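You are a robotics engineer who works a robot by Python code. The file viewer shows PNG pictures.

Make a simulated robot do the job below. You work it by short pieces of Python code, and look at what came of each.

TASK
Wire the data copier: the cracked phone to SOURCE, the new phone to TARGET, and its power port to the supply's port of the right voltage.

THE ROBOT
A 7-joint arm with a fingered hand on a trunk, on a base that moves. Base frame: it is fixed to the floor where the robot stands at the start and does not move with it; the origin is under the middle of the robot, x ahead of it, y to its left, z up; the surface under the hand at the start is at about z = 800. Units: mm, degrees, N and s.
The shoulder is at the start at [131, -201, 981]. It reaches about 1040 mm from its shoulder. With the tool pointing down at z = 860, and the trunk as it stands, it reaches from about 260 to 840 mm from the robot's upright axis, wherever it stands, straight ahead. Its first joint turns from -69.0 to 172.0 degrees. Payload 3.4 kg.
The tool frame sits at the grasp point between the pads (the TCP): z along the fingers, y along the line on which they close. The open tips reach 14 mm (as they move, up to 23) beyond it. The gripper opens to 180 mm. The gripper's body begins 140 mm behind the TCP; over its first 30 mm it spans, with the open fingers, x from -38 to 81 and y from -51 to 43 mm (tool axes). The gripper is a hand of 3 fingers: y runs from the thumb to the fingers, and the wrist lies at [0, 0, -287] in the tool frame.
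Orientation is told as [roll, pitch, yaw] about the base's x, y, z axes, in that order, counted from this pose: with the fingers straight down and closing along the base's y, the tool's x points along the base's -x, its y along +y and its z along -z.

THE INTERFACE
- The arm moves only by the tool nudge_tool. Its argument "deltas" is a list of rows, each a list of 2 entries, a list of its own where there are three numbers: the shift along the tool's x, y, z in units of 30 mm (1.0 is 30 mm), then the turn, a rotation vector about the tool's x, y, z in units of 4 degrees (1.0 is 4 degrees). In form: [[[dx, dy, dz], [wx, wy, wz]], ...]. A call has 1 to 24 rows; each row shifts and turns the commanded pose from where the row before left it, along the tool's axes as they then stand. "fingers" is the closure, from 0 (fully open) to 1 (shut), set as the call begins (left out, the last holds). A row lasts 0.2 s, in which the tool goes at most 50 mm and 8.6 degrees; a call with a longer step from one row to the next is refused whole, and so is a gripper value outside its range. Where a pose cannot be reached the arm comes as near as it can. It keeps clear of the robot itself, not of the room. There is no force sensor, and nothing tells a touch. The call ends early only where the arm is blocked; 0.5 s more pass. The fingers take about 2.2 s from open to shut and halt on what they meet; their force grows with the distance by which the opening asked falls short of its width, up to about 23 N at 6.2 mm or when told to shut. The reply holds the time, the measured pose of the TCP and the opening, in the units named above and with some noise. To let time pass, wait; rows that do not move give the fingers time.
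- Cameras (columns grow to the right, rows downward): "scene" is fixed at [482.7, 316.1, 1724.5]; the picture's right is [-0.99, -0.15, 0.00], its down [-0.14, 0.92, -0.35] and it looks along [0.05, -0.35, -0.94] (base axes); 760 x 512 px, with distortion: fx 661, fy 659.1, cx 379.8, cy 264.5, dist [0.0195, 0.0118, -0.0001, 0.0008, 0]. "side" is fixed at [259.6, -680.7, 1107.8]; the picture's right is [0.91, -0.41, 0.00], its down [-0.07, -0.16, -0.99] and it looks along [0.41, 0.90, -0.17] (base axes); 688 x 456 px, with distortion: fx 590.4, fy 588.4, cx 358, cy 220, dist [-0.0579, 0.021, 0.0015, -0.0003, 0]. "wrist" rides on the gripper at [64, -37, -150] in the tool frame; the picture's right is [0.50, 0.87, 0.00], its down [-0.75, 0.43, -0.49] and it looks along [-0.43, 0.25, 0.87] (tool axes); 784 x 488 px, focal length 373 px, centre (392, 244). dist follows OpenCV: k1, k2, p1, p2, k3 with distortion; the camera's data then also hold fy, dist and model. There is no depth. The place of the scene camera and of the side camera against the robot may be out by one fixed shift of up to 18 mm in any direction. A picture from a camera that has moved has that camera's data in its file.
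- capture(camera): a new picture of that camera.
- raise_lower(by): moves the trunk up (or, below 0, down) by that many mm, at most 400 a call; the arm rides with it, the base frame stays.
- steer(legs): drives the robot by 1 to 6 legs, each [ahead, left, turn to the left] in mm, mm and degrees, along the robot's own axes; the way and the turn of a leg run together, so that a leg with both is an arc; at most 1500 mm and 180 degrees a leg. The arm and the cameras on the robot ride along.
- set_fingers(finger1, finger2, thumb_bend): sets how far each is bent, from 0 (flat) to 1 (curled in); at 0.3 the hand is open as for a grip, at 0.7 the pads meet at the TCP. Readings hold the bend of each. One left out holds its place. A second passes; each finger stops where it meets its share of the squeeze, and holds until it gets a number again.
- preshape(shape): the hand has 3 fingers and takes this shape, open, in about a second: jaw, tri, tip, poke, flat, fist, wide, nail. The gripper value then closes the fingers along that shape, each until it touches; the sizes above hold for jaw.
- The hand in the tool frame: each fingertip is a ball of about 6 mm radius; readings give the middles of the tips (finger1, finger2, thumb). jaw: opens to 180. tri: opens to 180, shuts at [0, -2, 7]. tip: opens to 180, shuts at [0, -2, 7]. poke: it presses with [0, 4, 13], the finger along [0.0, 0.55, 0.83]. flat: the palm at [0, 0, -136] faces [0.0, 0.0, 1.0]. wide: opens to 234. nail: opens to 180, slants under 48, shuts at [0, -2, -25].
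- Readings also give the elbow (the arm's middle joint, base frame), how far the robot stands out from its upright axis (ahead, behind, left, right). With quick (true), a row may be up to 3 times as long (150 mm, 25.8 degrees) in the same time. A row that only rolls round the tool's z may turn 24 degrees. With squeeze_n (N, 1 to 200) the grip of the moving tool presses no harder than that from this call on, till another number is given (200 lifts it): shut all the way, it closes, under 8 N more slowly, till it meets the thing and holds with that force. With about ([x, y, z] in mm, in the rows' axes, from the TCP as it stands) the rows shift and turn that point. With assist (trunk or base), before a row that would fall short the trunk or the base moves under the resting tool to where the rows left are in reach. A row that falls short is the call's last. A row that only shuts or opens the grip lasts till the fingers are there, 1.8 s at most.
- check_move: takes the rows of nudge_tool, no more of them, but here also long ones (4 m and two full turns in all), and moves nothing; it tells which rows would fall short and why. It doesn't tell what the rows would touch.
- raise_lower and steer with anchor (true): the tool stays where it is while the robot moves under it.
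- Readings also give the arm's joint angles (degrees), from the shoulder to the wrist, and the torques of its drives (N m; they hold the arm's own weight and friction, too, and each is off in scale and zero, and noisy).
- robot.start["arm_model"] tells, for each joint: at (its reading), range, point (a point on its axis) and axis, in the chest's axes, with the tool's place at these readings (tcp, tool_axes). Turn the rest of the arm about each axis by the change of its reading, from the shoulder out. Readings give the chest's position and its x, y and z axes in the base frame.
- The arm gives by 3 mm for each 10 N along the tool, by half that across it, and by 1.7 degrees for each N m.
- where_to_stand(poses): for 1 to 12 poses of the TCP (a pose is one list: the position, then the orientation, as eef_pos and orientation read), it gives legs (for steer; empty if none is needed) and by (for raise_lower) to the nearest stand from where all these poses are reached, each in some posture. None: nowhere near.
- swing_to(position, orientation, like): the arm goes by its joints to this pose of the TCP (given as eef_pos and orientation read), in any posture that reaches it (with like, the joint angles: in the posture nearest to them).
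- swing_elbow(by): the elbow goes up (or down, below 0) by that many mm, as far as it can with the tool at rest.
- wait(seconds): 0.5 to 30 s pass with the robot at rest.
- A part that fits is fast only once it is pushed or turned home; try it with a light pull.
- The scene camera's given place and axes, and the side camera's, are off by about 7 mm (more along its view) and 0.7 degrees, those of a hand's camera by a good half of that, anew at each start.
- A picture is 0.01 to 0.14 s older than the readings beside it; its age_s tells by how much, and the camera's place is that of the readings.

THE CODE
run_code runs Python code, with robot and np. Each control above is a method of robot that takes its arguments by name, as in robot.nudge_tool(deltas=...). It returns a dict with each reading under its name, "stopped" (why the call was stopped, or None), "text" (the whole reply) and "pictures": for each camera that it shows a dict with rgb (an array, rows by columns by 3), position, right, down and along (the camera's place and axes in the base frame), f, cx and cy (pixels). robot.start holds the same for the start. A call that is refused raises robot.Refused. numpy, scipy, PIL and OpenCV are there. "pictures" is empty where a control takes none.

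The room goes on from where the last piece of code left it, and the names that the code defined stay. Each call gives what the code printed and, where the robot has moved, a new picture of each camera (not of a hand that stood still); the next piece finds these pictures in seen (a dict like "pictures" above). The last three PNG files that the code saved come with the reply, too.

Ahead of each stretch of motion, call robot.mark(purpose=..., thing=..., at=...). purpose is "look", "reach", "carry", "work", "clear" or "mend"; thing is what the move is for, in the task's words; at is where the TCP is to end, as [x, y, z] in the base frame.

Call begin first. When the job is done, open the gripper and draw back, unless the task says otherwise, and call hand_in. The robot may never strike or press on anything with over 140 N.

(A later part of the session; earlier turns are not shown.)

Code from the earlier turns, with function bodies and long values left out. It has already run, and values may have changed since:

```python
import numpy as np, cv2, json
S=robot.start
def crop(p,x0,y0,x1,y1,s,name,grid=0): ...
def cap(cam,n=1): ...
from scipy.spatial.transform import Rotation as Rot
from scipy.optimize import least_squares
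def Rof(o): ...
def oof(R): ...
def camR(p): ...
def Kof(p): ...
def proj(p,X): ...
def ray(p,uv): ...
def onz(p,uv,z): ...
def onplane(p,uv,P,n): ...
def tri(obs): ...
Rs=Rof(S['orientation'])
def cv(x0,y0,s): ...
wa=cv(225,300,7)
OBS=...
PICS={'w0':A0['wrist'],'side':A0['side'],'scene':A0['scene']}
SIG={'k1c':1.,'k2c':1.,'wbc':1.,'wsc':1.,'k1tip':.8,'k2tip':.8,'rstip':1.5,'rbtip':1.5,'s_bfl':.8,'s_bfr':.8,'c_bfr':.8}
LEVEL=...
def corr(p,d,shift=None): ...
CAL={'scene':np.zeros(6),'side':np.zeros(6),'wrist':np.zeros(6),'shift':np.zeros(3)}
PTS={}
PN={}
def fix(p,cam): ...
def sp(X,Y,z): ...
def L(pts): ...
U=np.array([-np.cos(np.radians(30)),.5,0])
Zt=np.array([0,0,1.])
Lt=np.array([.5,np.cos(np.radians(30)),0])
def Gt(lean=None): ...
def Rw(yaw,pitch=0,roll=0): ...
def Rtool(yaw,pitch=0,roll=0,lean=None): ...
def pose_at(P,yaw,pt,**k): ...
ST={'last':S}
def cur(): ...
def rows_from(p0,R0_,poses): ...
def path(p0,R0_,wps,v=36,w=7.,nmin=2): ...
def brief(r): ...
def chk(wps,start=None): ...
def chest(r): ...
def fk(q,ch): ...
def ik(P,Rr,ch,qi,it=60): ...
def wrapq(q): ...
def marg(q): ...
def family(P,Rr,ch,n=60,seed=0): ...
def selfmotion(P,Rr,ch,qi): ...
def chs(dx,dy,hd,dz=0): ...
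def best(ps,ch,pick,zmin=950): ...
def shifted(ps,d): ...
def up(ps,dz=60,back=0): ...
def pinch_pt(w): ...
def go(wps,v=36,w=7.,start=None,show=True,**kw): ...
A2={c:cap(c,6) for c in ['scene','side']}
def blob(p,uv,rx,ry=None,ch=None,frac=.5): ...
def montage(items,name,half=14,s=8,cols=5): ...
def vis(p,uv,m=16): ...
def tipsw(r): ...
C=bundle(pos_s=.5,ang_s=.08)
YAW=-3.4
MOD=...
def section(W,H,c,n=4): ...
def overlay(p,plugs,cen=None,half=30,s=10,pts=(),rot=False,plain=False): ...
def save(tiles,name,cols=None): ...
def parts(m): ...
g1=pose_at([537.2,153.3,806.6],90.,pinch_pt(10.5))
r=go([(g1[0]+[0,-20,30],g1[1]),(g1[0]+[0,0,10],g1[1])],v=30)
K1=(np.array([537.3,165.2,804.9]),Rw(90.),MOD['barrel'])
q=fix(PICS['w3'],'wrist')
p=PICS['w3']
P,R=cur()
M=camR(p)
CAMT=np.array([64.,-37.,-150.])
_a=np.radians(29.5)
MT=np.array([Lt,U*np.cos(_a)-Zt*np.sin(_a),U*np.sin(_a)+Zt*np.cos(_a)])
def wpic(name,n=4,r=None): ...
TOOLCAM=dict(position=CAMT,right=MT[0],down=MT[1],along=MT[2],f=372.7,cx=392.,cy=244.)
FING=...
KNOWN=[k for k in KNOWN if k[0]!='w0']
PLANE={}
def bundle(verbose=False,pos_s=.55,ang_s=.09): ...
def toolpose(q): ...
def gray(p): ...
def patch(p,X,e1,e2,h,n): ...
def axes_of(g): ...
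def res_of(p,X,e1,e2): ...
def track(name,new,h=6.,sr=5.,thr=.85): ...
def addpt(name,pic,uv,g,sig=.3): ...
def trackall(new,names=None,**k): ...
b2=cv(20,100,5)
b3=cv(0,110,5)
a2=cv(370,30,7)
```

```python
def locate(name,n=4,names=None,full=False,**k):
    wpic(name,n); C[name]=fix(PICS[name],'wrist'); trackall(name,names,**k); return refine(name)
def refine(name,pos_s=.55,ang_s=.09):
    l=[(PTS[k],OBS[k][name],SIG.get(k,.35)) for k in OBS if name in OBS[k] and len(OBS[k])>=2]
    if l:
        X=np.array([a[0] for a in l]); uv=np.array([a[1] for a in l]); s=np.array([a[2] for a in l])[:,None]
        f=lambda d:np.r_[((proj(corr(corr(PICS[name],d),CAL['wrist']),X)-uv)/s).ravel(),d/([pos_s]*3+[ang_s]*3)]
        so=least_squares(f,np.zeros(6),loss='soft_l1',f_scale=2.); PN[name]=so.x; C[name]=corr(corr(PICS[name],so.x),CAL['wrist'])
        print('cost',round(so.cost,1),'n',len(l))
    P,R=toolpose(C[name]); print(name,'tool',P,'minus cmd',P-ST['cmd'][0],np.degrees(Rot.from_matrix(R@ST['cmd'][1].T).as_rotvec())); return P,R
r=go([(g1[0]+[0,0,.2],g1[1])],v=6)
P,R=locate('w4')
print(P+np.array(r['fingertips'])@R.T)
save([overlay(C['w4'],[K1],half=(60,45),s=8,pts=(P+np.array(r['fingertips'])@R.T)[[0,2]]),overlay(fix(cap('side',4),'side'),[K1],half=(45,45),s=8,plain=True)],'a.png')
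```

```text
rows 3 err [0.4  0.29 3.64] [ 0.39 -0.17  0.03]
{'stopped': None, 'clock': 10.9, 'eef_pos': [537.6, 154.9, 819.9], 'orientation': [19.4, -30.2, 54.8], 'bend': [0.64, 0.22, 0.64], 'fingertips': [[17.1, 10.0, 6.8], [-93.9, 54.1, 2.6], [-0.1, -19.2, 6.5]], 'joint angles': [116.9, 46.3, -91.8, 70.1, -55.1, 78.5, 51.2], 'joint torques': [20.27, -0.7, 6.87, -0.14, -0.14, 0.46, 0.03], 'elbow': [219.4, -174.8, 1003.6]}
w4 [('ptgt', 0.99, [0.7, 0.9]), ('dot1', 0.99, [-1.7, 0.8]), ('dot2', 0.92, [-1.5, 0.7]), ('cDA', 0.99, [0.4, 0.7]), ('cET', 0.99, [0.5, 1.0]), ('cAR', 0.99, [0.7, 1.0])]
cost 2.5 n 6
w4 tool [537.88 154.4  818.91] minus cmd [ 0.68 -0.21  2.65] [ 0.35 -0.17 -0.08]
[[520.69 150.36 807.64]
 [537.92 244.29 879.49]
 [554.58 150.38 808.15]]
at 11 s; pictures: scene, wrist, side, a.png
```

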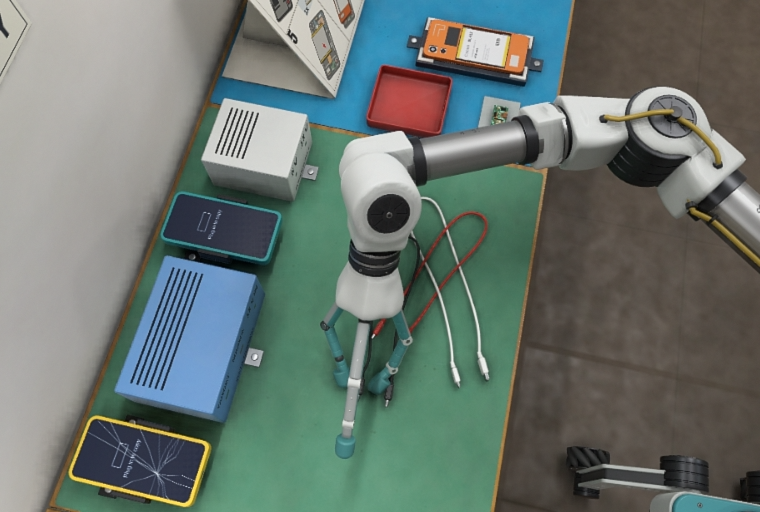

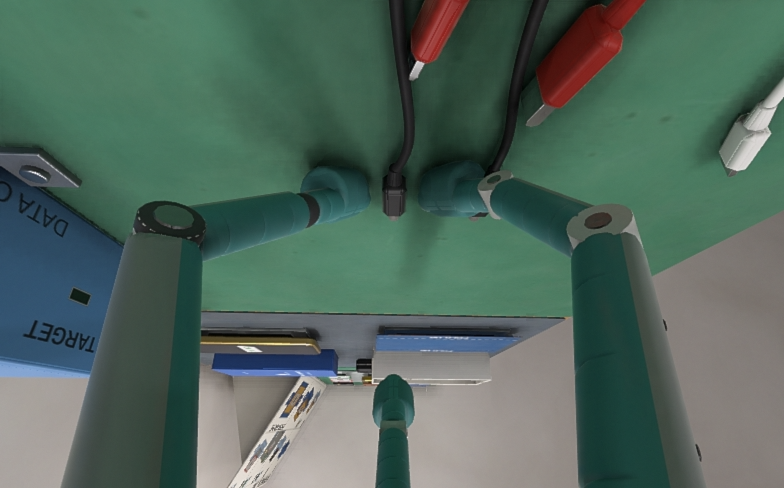

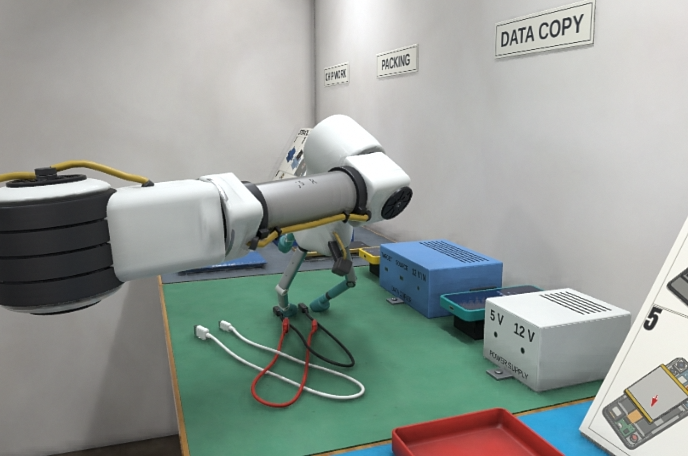

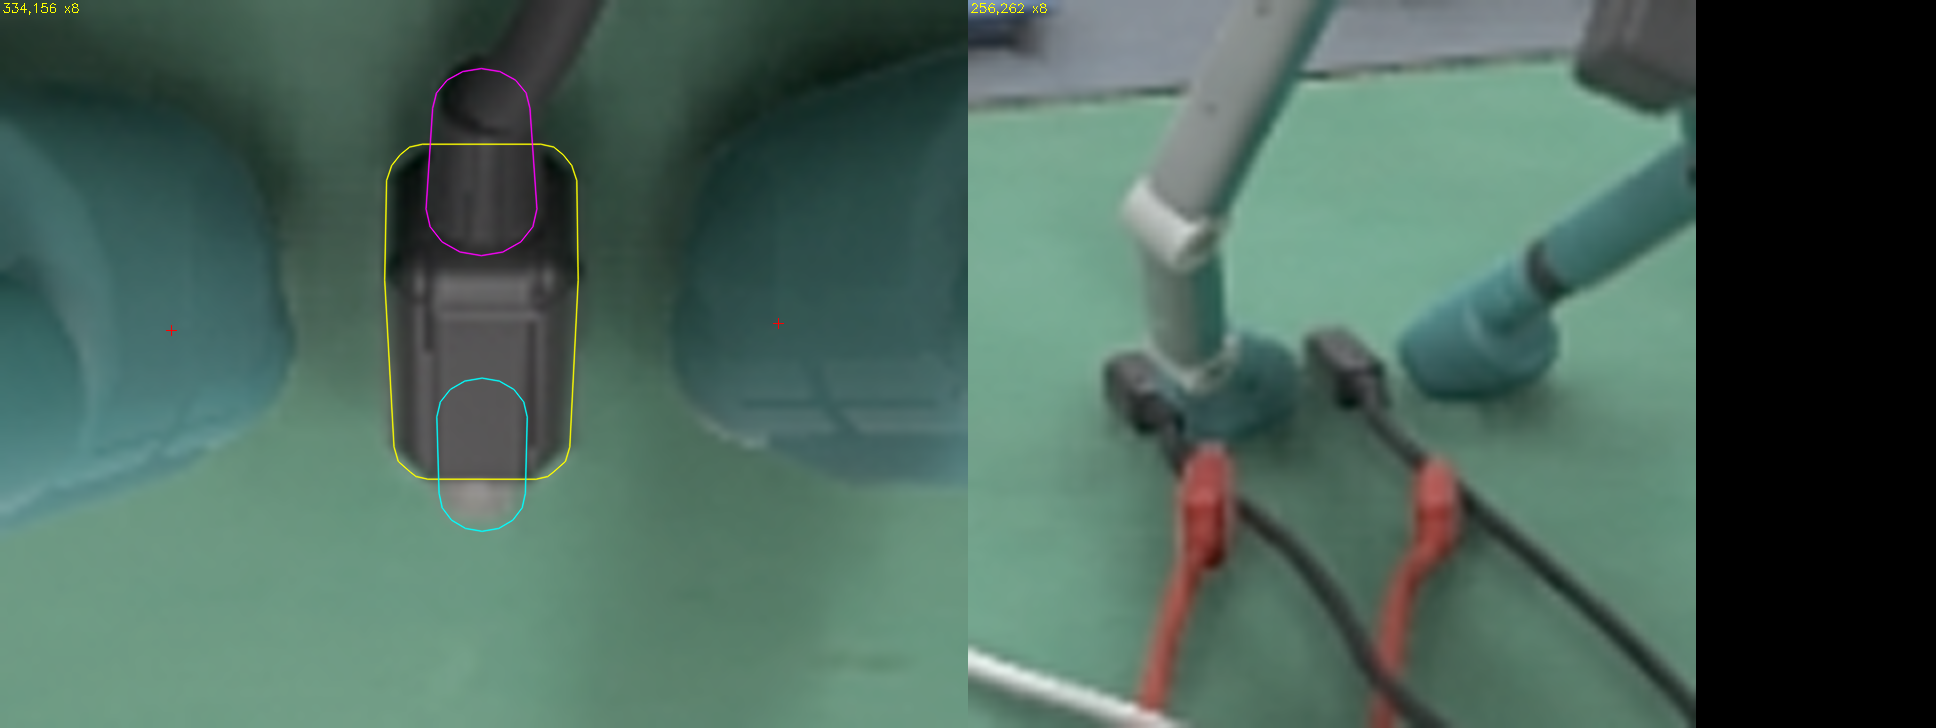

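```python
P2,R2=toolpose(C['w2']); sq=fix(A2['side'],'side'); cs=cv(260,180,7)
for n,a in dict(knuckle=(794,482),dj=(611,583),captop=(548,607),capbot=(620,672),low=(535,726),end=(469,662),low2=(490,708),top2=(490,640)).items():
    X=onplane(sq,cs(*a),P2,R2[:,0]); print(n,R2.T@(X-P2),X[2]-(P2+R2@[0,-19.8,7.4])[2])
def circ(p,X,rad):
    d=X-p['position']; d/=np.linalg.norm(d); a=np.cross(d,[0,0,1.]); a/=np.linalg.norm(a); b=np.cross(d,a)
    return [X+rad*(a*np.cos(t)+b*np.sin(t)) for t in np.linspace(0,2*np.pi,13)]
T2=P2+np.array([[17.1,10,6.8],[0,-19.8,7.4]])@R2.T
P4,R4=toolpose(C['w4']); T4=P4+np.array(ST['last']['fingertips'])[[0,2]]@R4.T
s4=fix(cap('side',8),'side')
save([overlay(sq,[],cen=proj(sq,T2.mean(0))[0]+[5,0],half=(35,20),s=14,pts=circ(sq,T2[0],6)+circ(sq,T2[1],6)),overlay(s4,[],cen=proj(s4,T4.mean(0))[0]+[5,0],half=(35,20),s=14,pts=circ(s4,T4[0],6)+circ(s4,T4[1],6))],'a.png',1)
save([overlay(C['w3'],[],cen=(392,190),half=(110,40),s=6,pts=sum([circ(C['w3'],X,6) for X in toolpose(C['w3'])[0]+np.array([[17.1,10,6.8],[0,-19.8,7.4]])@toolpose(C['w3'])[1].T],[])),
      overlay(C['w4'],[],cen=(392,190),half=(110,40),s=6,pts=circ(C['w4'],T4[0],6)+circ(C['w4'],T4[1],6))],'b.png',1)
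```

```text
knuckle [ -0.   -62.66 -65.93] 47.52185447878412
dj [  0.   -35.77 -25.45] 22.2301865789359
captop [ -0.   -25.42 -13.89] 15.776901354142524
capbot [ -0.   -43.49  -1.65] 0.5306487165564704
low [ -0.   -30.75  20.86] -14.171759512469407
end [ -0.   -13.74   7.95] 1.3064310349791413
low2 [ -0.   -20.77  19.42] -10.105679435812704
top2 [ -0.   -16.41  -0.01] 7.034997334768718
at 11 s; pictures: a.png, b.png
```

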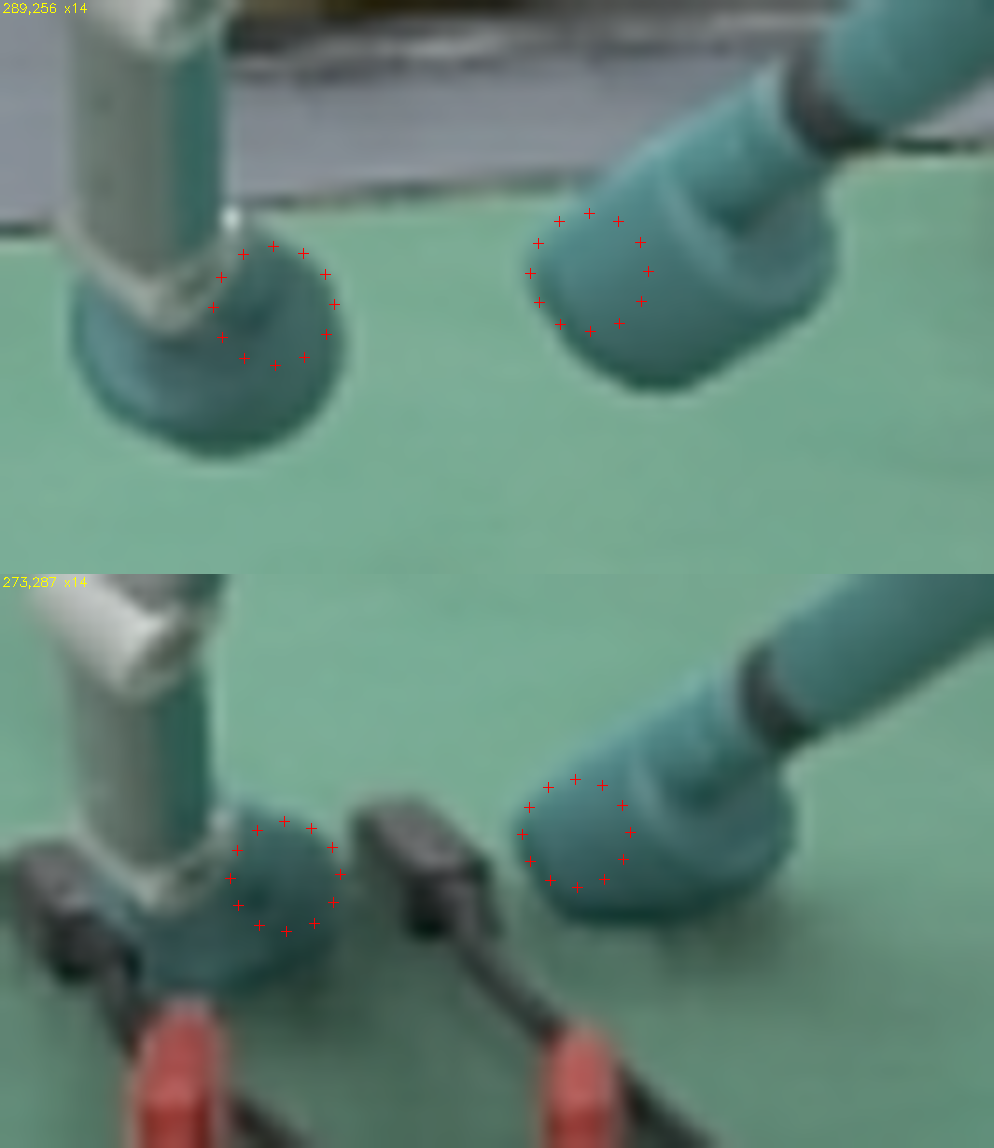

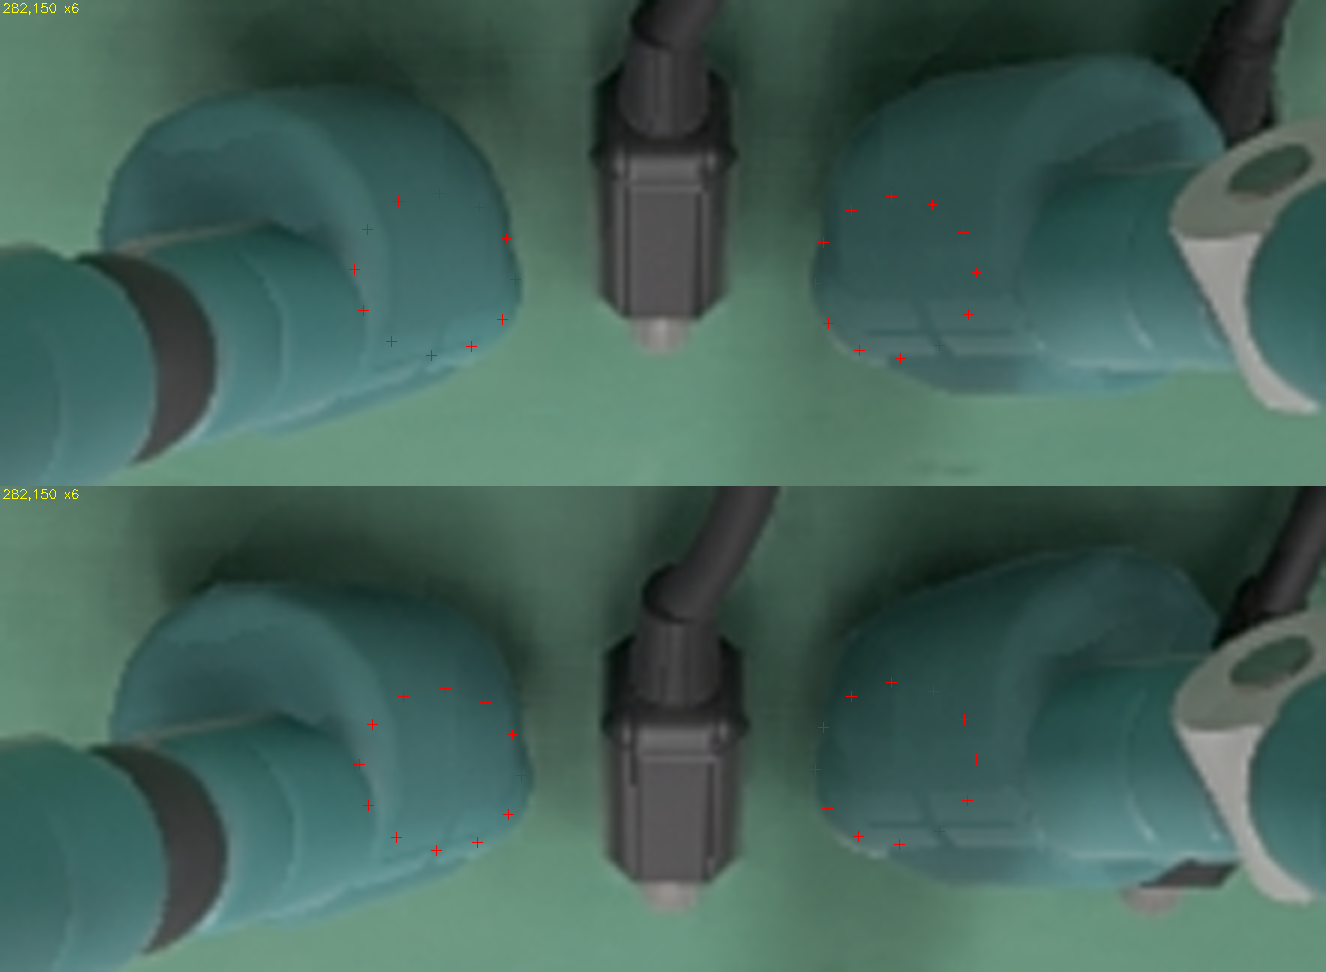

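```python
def nud(d,v=6,rot=None,about=None,**k):
    P,R=ST['cmd']; Q=R if rot is None else Rot.from_rotvec(np.radians(rot)).as_matrix()@R
    Pn=P+np.array(d,float)
    if about is not None: Pn=Pn+R@about-Q@about
    return go([(Pn,Q)],v=v,**k)
def fing(b1,bt=None,**k):
    r=robot.set_fingers(finger1=b1,thumb_bend=b1 if bt is None else bt,**k); ST['last']=r
    t=np.array(r['fingertips']); print('bend',r['bend'],'tips',t[[0,2]].tolist(),'centres',round(np.linalg.norm(t[0]-t[2]),2),'tq',r['joint torques'],r['stopped']); return r
nud([0,0,3.3],show=False)
fing(.667)
nud([0,0,-1.9])
fing(.686)
P,R=locate('w5'); T=P+np.array(ST['last']['fingertips'])[[0,2]]@R.T; print(T)
s4=fix(cap('side',8),'side')
save([overlay(C['w5'],[K1],half=(50,40),s=9,pts=T),overlay(s4,[K1],half=(30,25),s=14)],'a.png')
```

```text
rows 2 err [-0.1  -0.81  1.24] [0.2  0.08 0.08]
bend [0.66, 0.22, 0.66] tips [[13.8, 7.1, 6.5], [0.5, -16.1, 6.7]] centres 26.74 tq [24.62, -1.26, 9.53, -1.04, 0.91, -0.16, -0.04] None
rows 2 err [-0.4  -1.31  2.24] [0.25 0.15 0.13]
{'stopped': None, 'clock': 13.9, 'eef_pos': [536.8, 153.3, 819.9], 'orientation': [19.6, -29.9, 54.8], 'bend': [0.66, 0.22, 0.66], 'fingertips': [[13.8, 7.1, 6.5], [-93.9, 54.1, 2.6], [0.5, -16.1, 6.7]], 'joint angles': [117.0, 46.3, -91.8, 70.3, -55.2, 78.8, 51.5], 'joint torques': [23.74, -0.59, 9.43, -1.22, 0.96, -0.14, -0.06], 'elbow': [219.4, -173.0, 1005.9]}
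bend [0.68, 0.22, 0.68] tips [[9.1, 5.8, 6.9], [0.1, -11.0, 8.0]] centres 19.09 tq [24.02, -1.03, 9.5, -1.14, 0.96, -0.05, -0.05] None
w5 [('ptgt', 0.99, [0.2, 0.7]), ('dot1', 0.99, [-1.5, 0.5]), ('dot2', 0.98, [-1.3, 0.4]), ('cDA', 1.0, [0.0, 0.6]), ('cET', 0.99, [0.1, 0.7]), ('cAR', 0.99, [0.2, 0.7])]
cost 2.2 n 6
w5 tool [536.76 154.41 818.4 ] minus cmd [-0.44 -0.19  0.74] [0.22 0.14 0.02]
[[527.17 154.32 809.92]
 [546.21 154.46 808.62]]
at 15 s; pictures: scene, wrist, side, a.png
```

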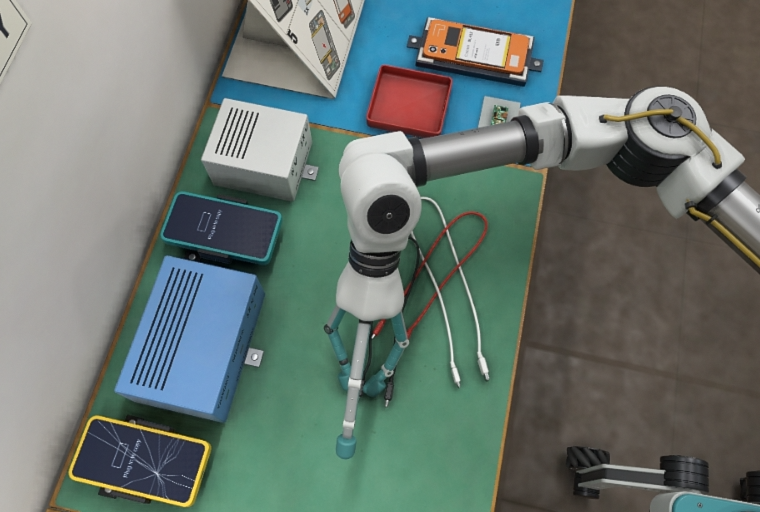

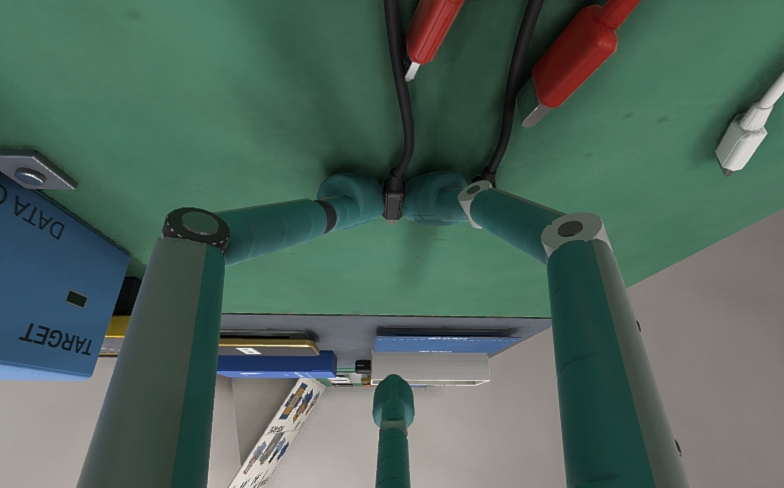

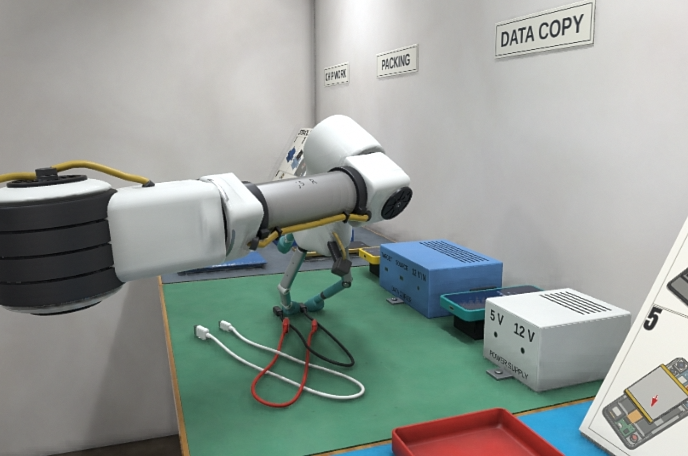

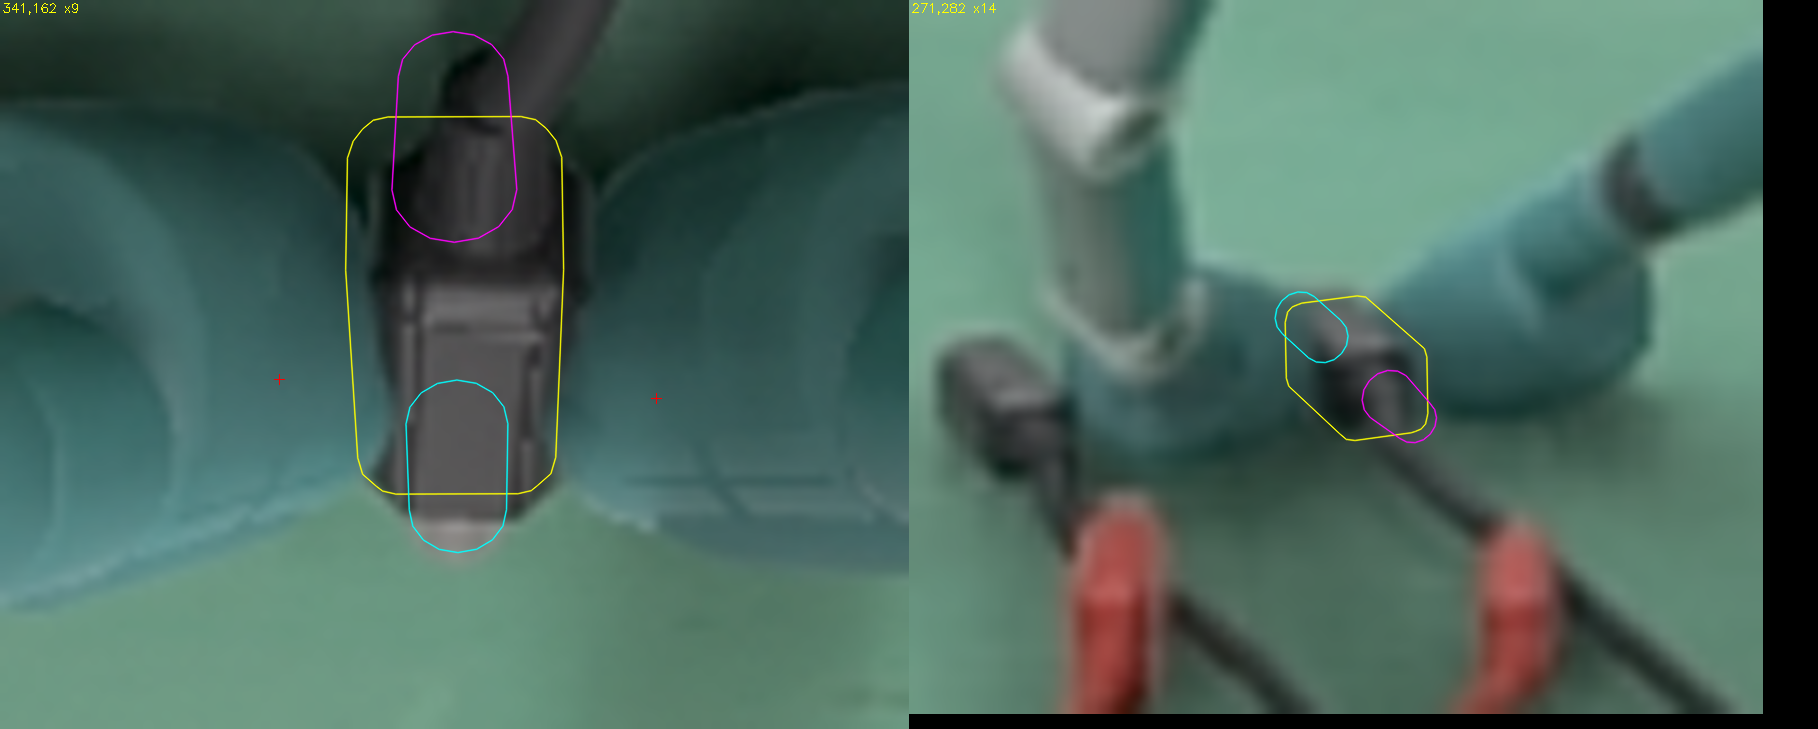

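```python
P5,R5=toolpose(C['w5'])
plugw=(K1[0]+[-.3,1.1,.8],Rw(87.))
HELD=(R5.T@(plugw[0]-P5),R5.T@plugw[1],MOD['barrel'])   # plug in tool frame
print(HELD[0])
AX=Rw(YAW)[:,0]; LF=Rw(YAW)[:,1]; UP=np.array([0,0,1.])
def ins_pose(port,gap,off=(0,0),held=None,Rp=None):
    h=held or HELD; Rp=Rw(YAW) if Rp is None else Rp; R=Rp@h[1].T
    tip=PTS[port]-AX*gap+LF*off[0]+UP*off[1]
    return tip-R@(h[0]+h[1][:,0]*h[2]['sl']),R
tgt=ins_pose('p12',22)
robot.mark(purpose='carry',thing="black power cable's first plug to the supply's 12 V port",at=ins_pose('p12',-9.5)[0].round().tolist())
P,R=ST['cmd']
wps=[(P+[4,0,35],R),(np.array([575,110,900.]),Rtool(62)),(np.array([605,-30,905.]),Rtool(25)),(tgt[0]+[-18,25,22],Rtool(1)),tgt]
chk(wps)
r=go(wps,v=30,w=6.5)
P,R=locate('w6')
```

```text
[-2.21  0.96 17.23]
every row is in reach
fingertips at the last pose, as now bent (base frame): [[638.0, -178.0, 843.0], [727.0, -189.0, 912.0], [637.0, -198.0, 842.0]]
rows 19 err [-1.31 -0.8  -2.19] [-0.25 -0.09  0.01]
{'stopped': None, 'clock': 19.2, 'eef_pos': [636.9, -188.2, 849.8], 'orientation': [19.4, -30.1, -35.6], 'bend': [0.68, 0.22, 0.68], 'fingertips': [[9.1, 5.8, 6.9], [-93.9, 54.1, 2.6], [0.1, -11.0, 8.0]], 'joint angles': [134.8, 63.8, -105.8, 70.0, -86.5, 62.2, 126.3], 'joint torques': [18.95, -6.84, 9.55, -2.23, 0.53, -0.43, 0.0], 'elbow': [114.7, -248.9, 1044.5]}
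w6 [('p12', 0.98, [-0.5, 0.9]), ('p5', 0.91, [-0.0, 0.7]), ('sV', 0.94, [-0.4, 0.8]), ('s12', 0.92, [-0.7, 0.9]), ('s5', 0.92, [-0.3, 0.9]), ('s5V', 0.93, [-0.6, 0.8])]
cost 7.0 n 6
w6 tool [ 635.98 -187.46  849.24] minus cmd [-2.23 -0.06 -2.74] [-0.19  0.01  0.02]
at 19 s; pictures: scene, wrist, side
```

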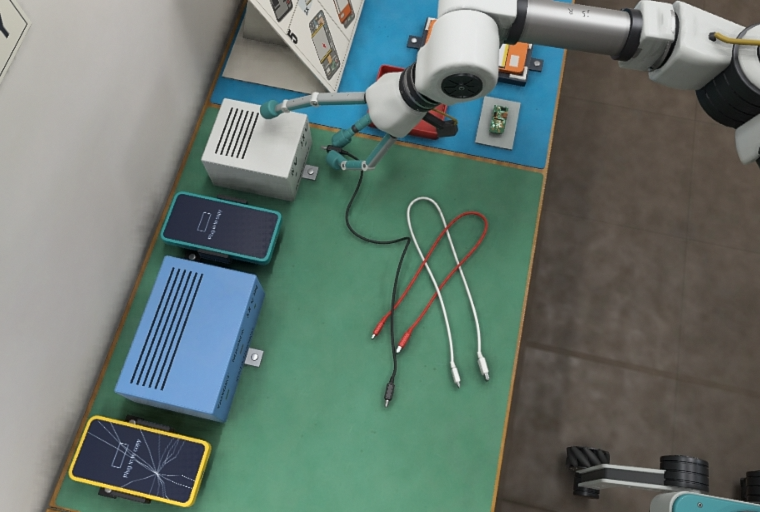

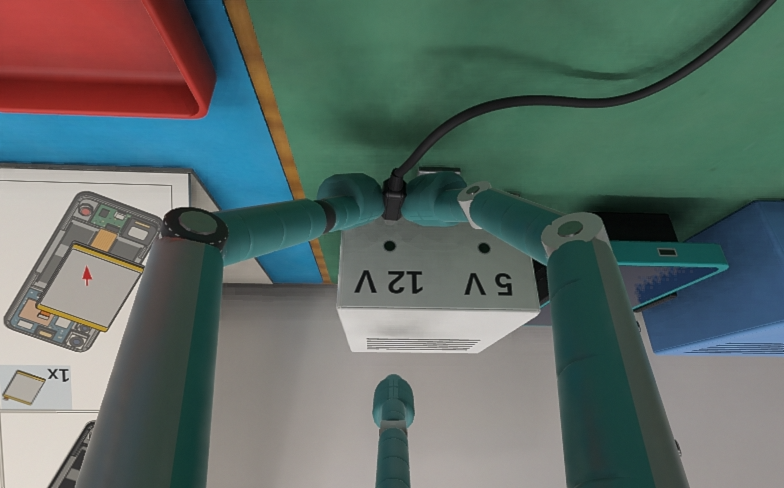

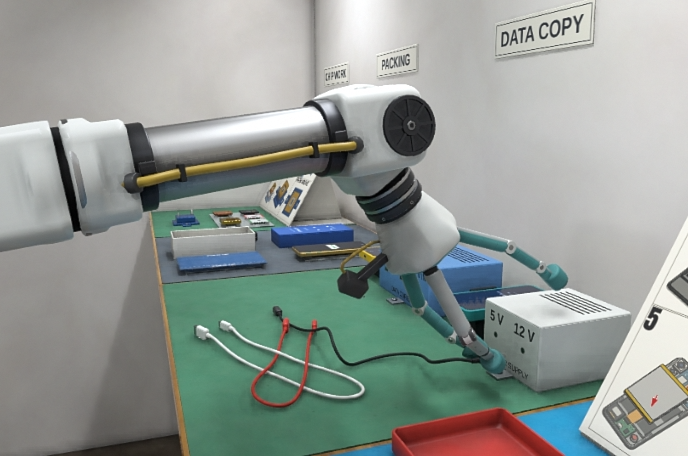

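```python
def heldw(q,h=None):
    h=h or HELD; P,R=toolpose(q); return (P+R@h[0],R@h[1],h[2])
def views(name,h=None,port=None,fn='a.png',plain=False,hw=(32,42),s=10):
    pl=heldw(C[name],h); pts=[PTS[port]] if port else []
    for c in ['side','scene']:
        if (name,c) not in FX: FX[name,c]=cap(c,8)
    sq,cq=fix(FX[name,'side'],'side'),fix(FX[name,'scene'],'scene')
    t=[overlay(C[name],[pl],half=hw,s=s,pts=pts,plain=plain,cen=proj(C[name],pl[0]+pl[1][:,0]*0)[0]),overlay(sq,[pl],half=(30,28),s=12,pts=pts,plain=plain),overlay(cq,[pl],half=(22,22),s=14,pts=pts,plain=plain)]
    save(t,fn)
FX={}
views('w6',port='p12'); views('w6',port='p12',plain=True,fn='b.png')
save([overlay(C[w],[],cen=(393,200),half=(30,36),s=11) for w in ['w5','w6']],'c.png')
```

```text
at 19 s; pictures: c.png
```

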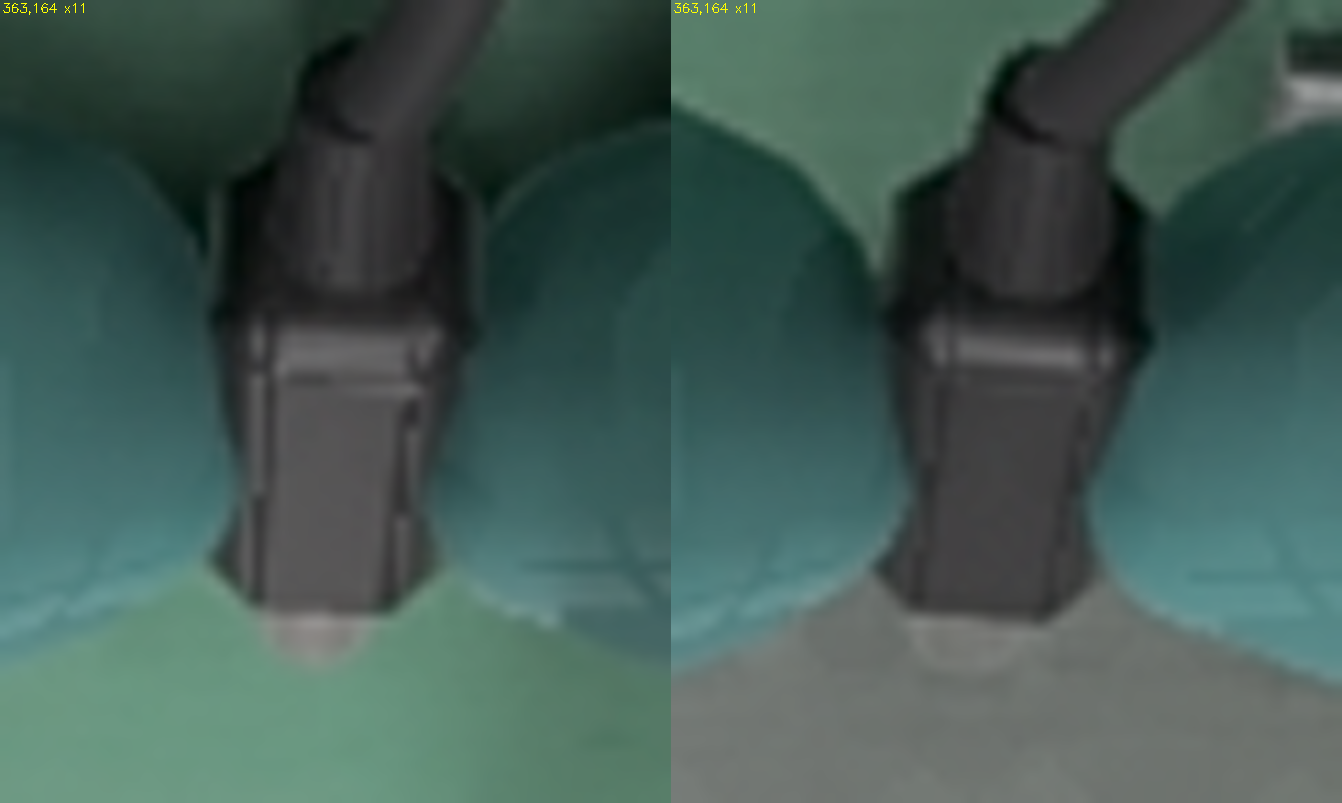

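View /workdir/runs/start0/a.png

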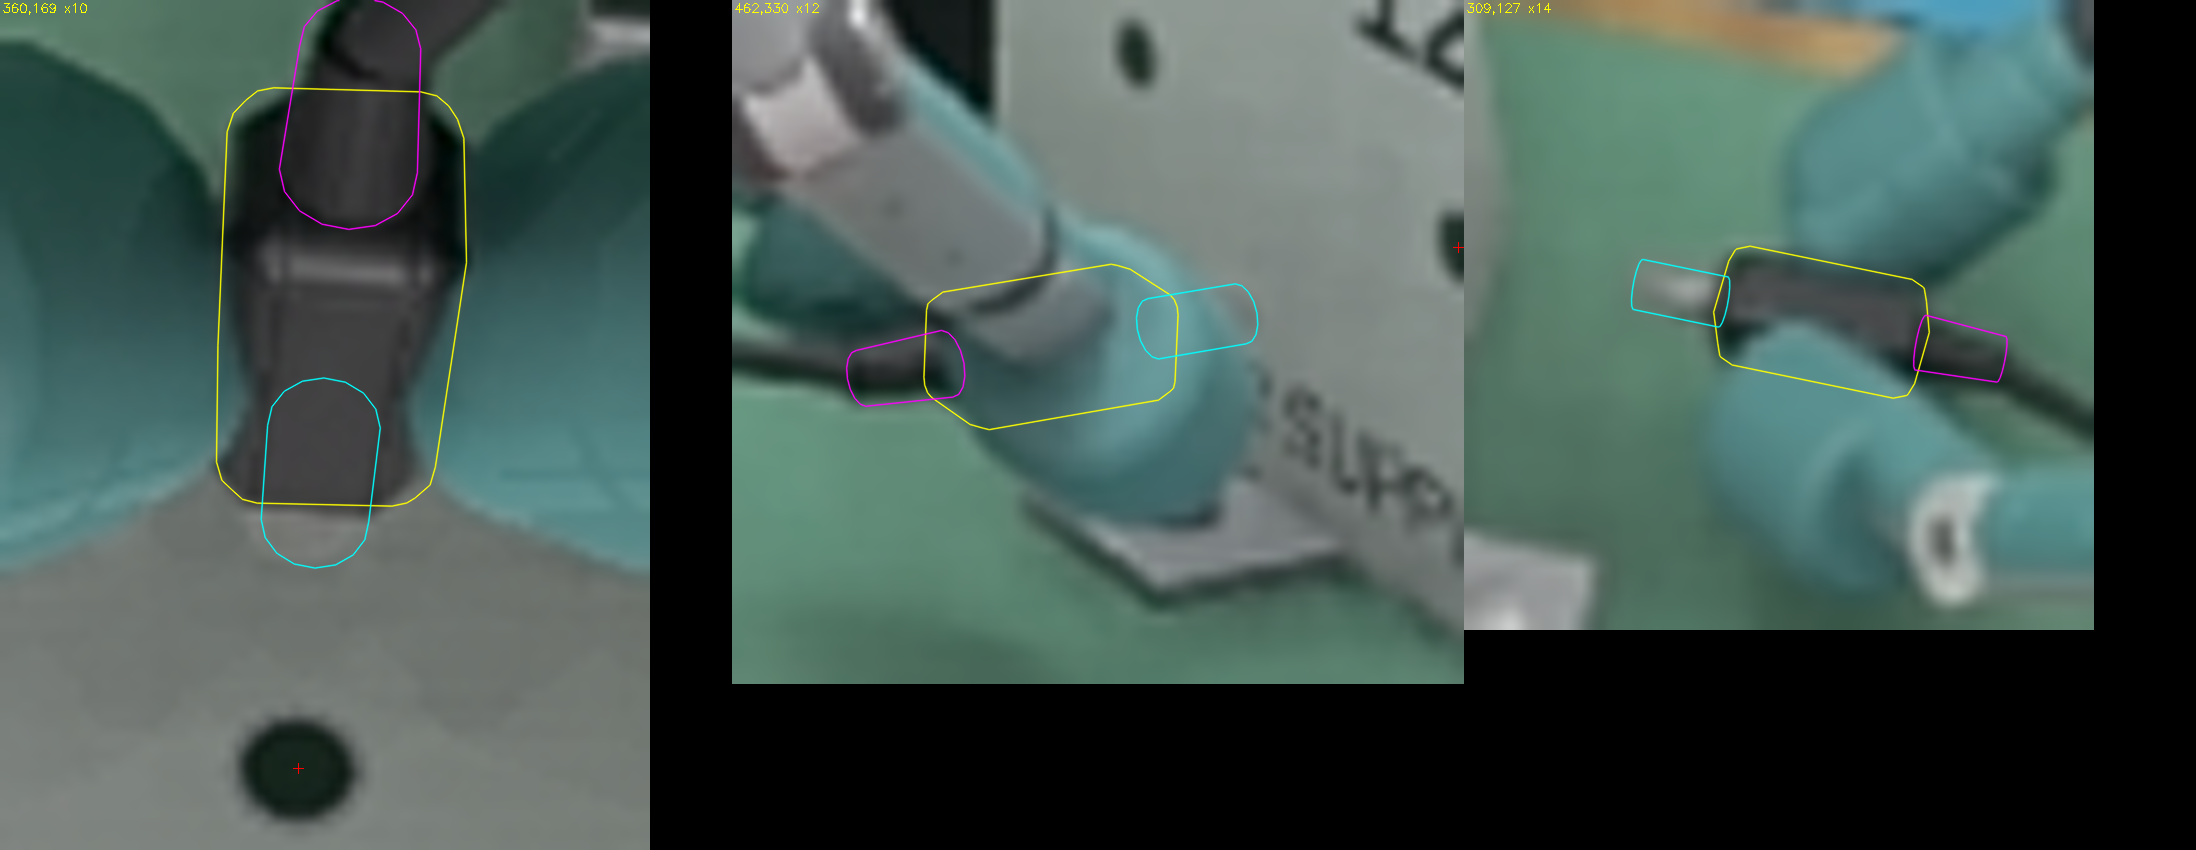

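View /workdir/runs/start0/b.png

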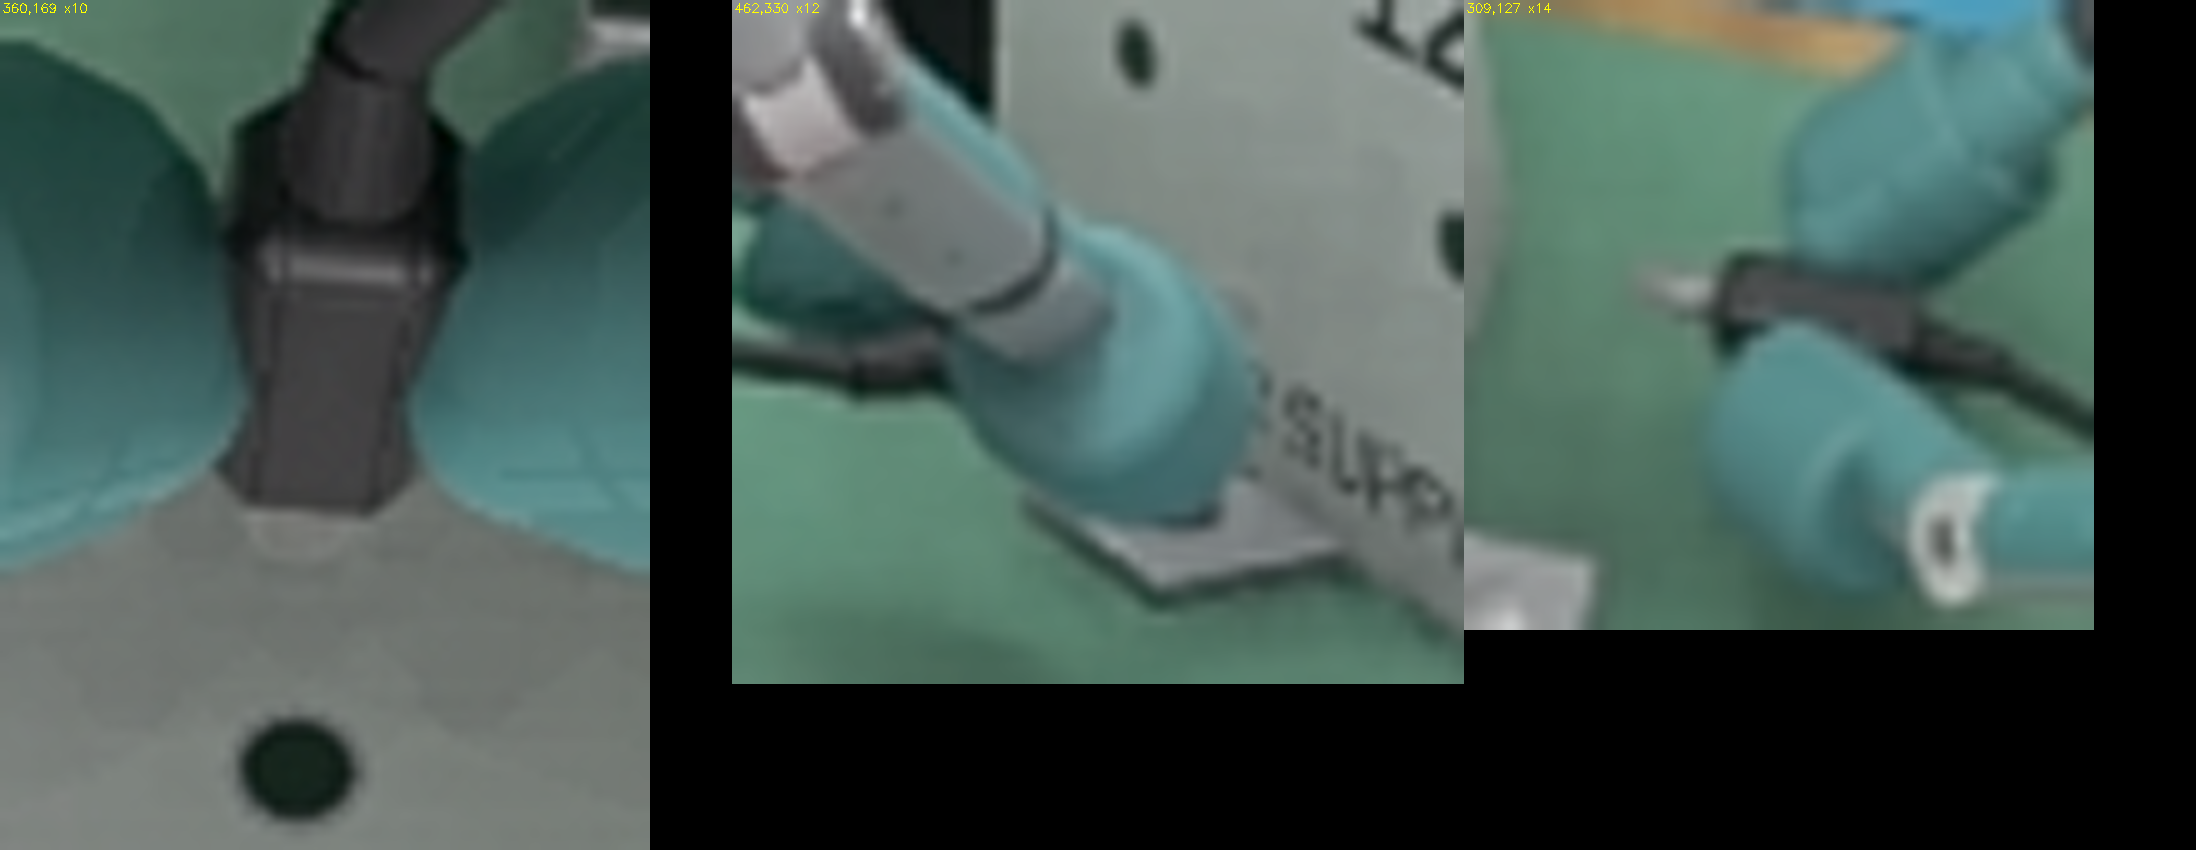

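```python
def adj(h,dyaw=0,dpitch=0,droll=0,d=(0,0,0),about=(-11,0,0)):
    dR=Rw(dyaw,dpitch,droll); ab=np.array(about,float)
    return (h[0]+h[1]@(ab-dR@ab+np.array(d,float)),h[1]@dR,h[2])
HELD=adj(HELD,dyaw=-1.8,about=(-20,0,0))
b=blob(C['w6'],(390,246),10); b5=blob(C['w6'],(484,248),10); print(b,OBS['p12']['w6'],b5,OBS['p5']['w6'])
OBS['p12']['w6']=tuple(b); OBS['p5']['w6']=tuple(b5)
crop(PICS['w6'],600,205,750,325,8,'a.png',10)
crop(PICS['w6'],325,225,555,365,6,'b.png',10)
def views(name,h=None,port=None,fn='a.png',plain=False,hw=(30,40),s=10):
    pl=heldw(C[name],h); pts=[PTS[port]] if port else []
    for c in ['side','scene']:
        if (name,c) not in FX: FX[name,c]=cap(c,8)
    sq,cq=fix(FX[name,'side'],'side'),fix(FX[name,'scene'],'scene')
    t=[overlay(C[name],[pl],half=hw,s=s,pts=pts,plain=plain,cen=proj(C[name],pl[0])[0]),overlay(sq,[pl],half=(25,25),s=12,pts=pts,plain=plain,cen=proj(sq,pl[0])[0]),overlay(cq,[pl],half=(21,21),s=14,pts=pts,plain=plain,cen=proj(cq,pl[0])[0])]
    save(t,fn)
```

```text
[389.26 245.5 ] (np.float64(389.2963327182473), np.float64(245.54172910894476)) [483.7  247.66] (np.float64(483.6940151803219), np.float64(247.58961268775377))
at 19 s; pictures: a.png, b.png
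```

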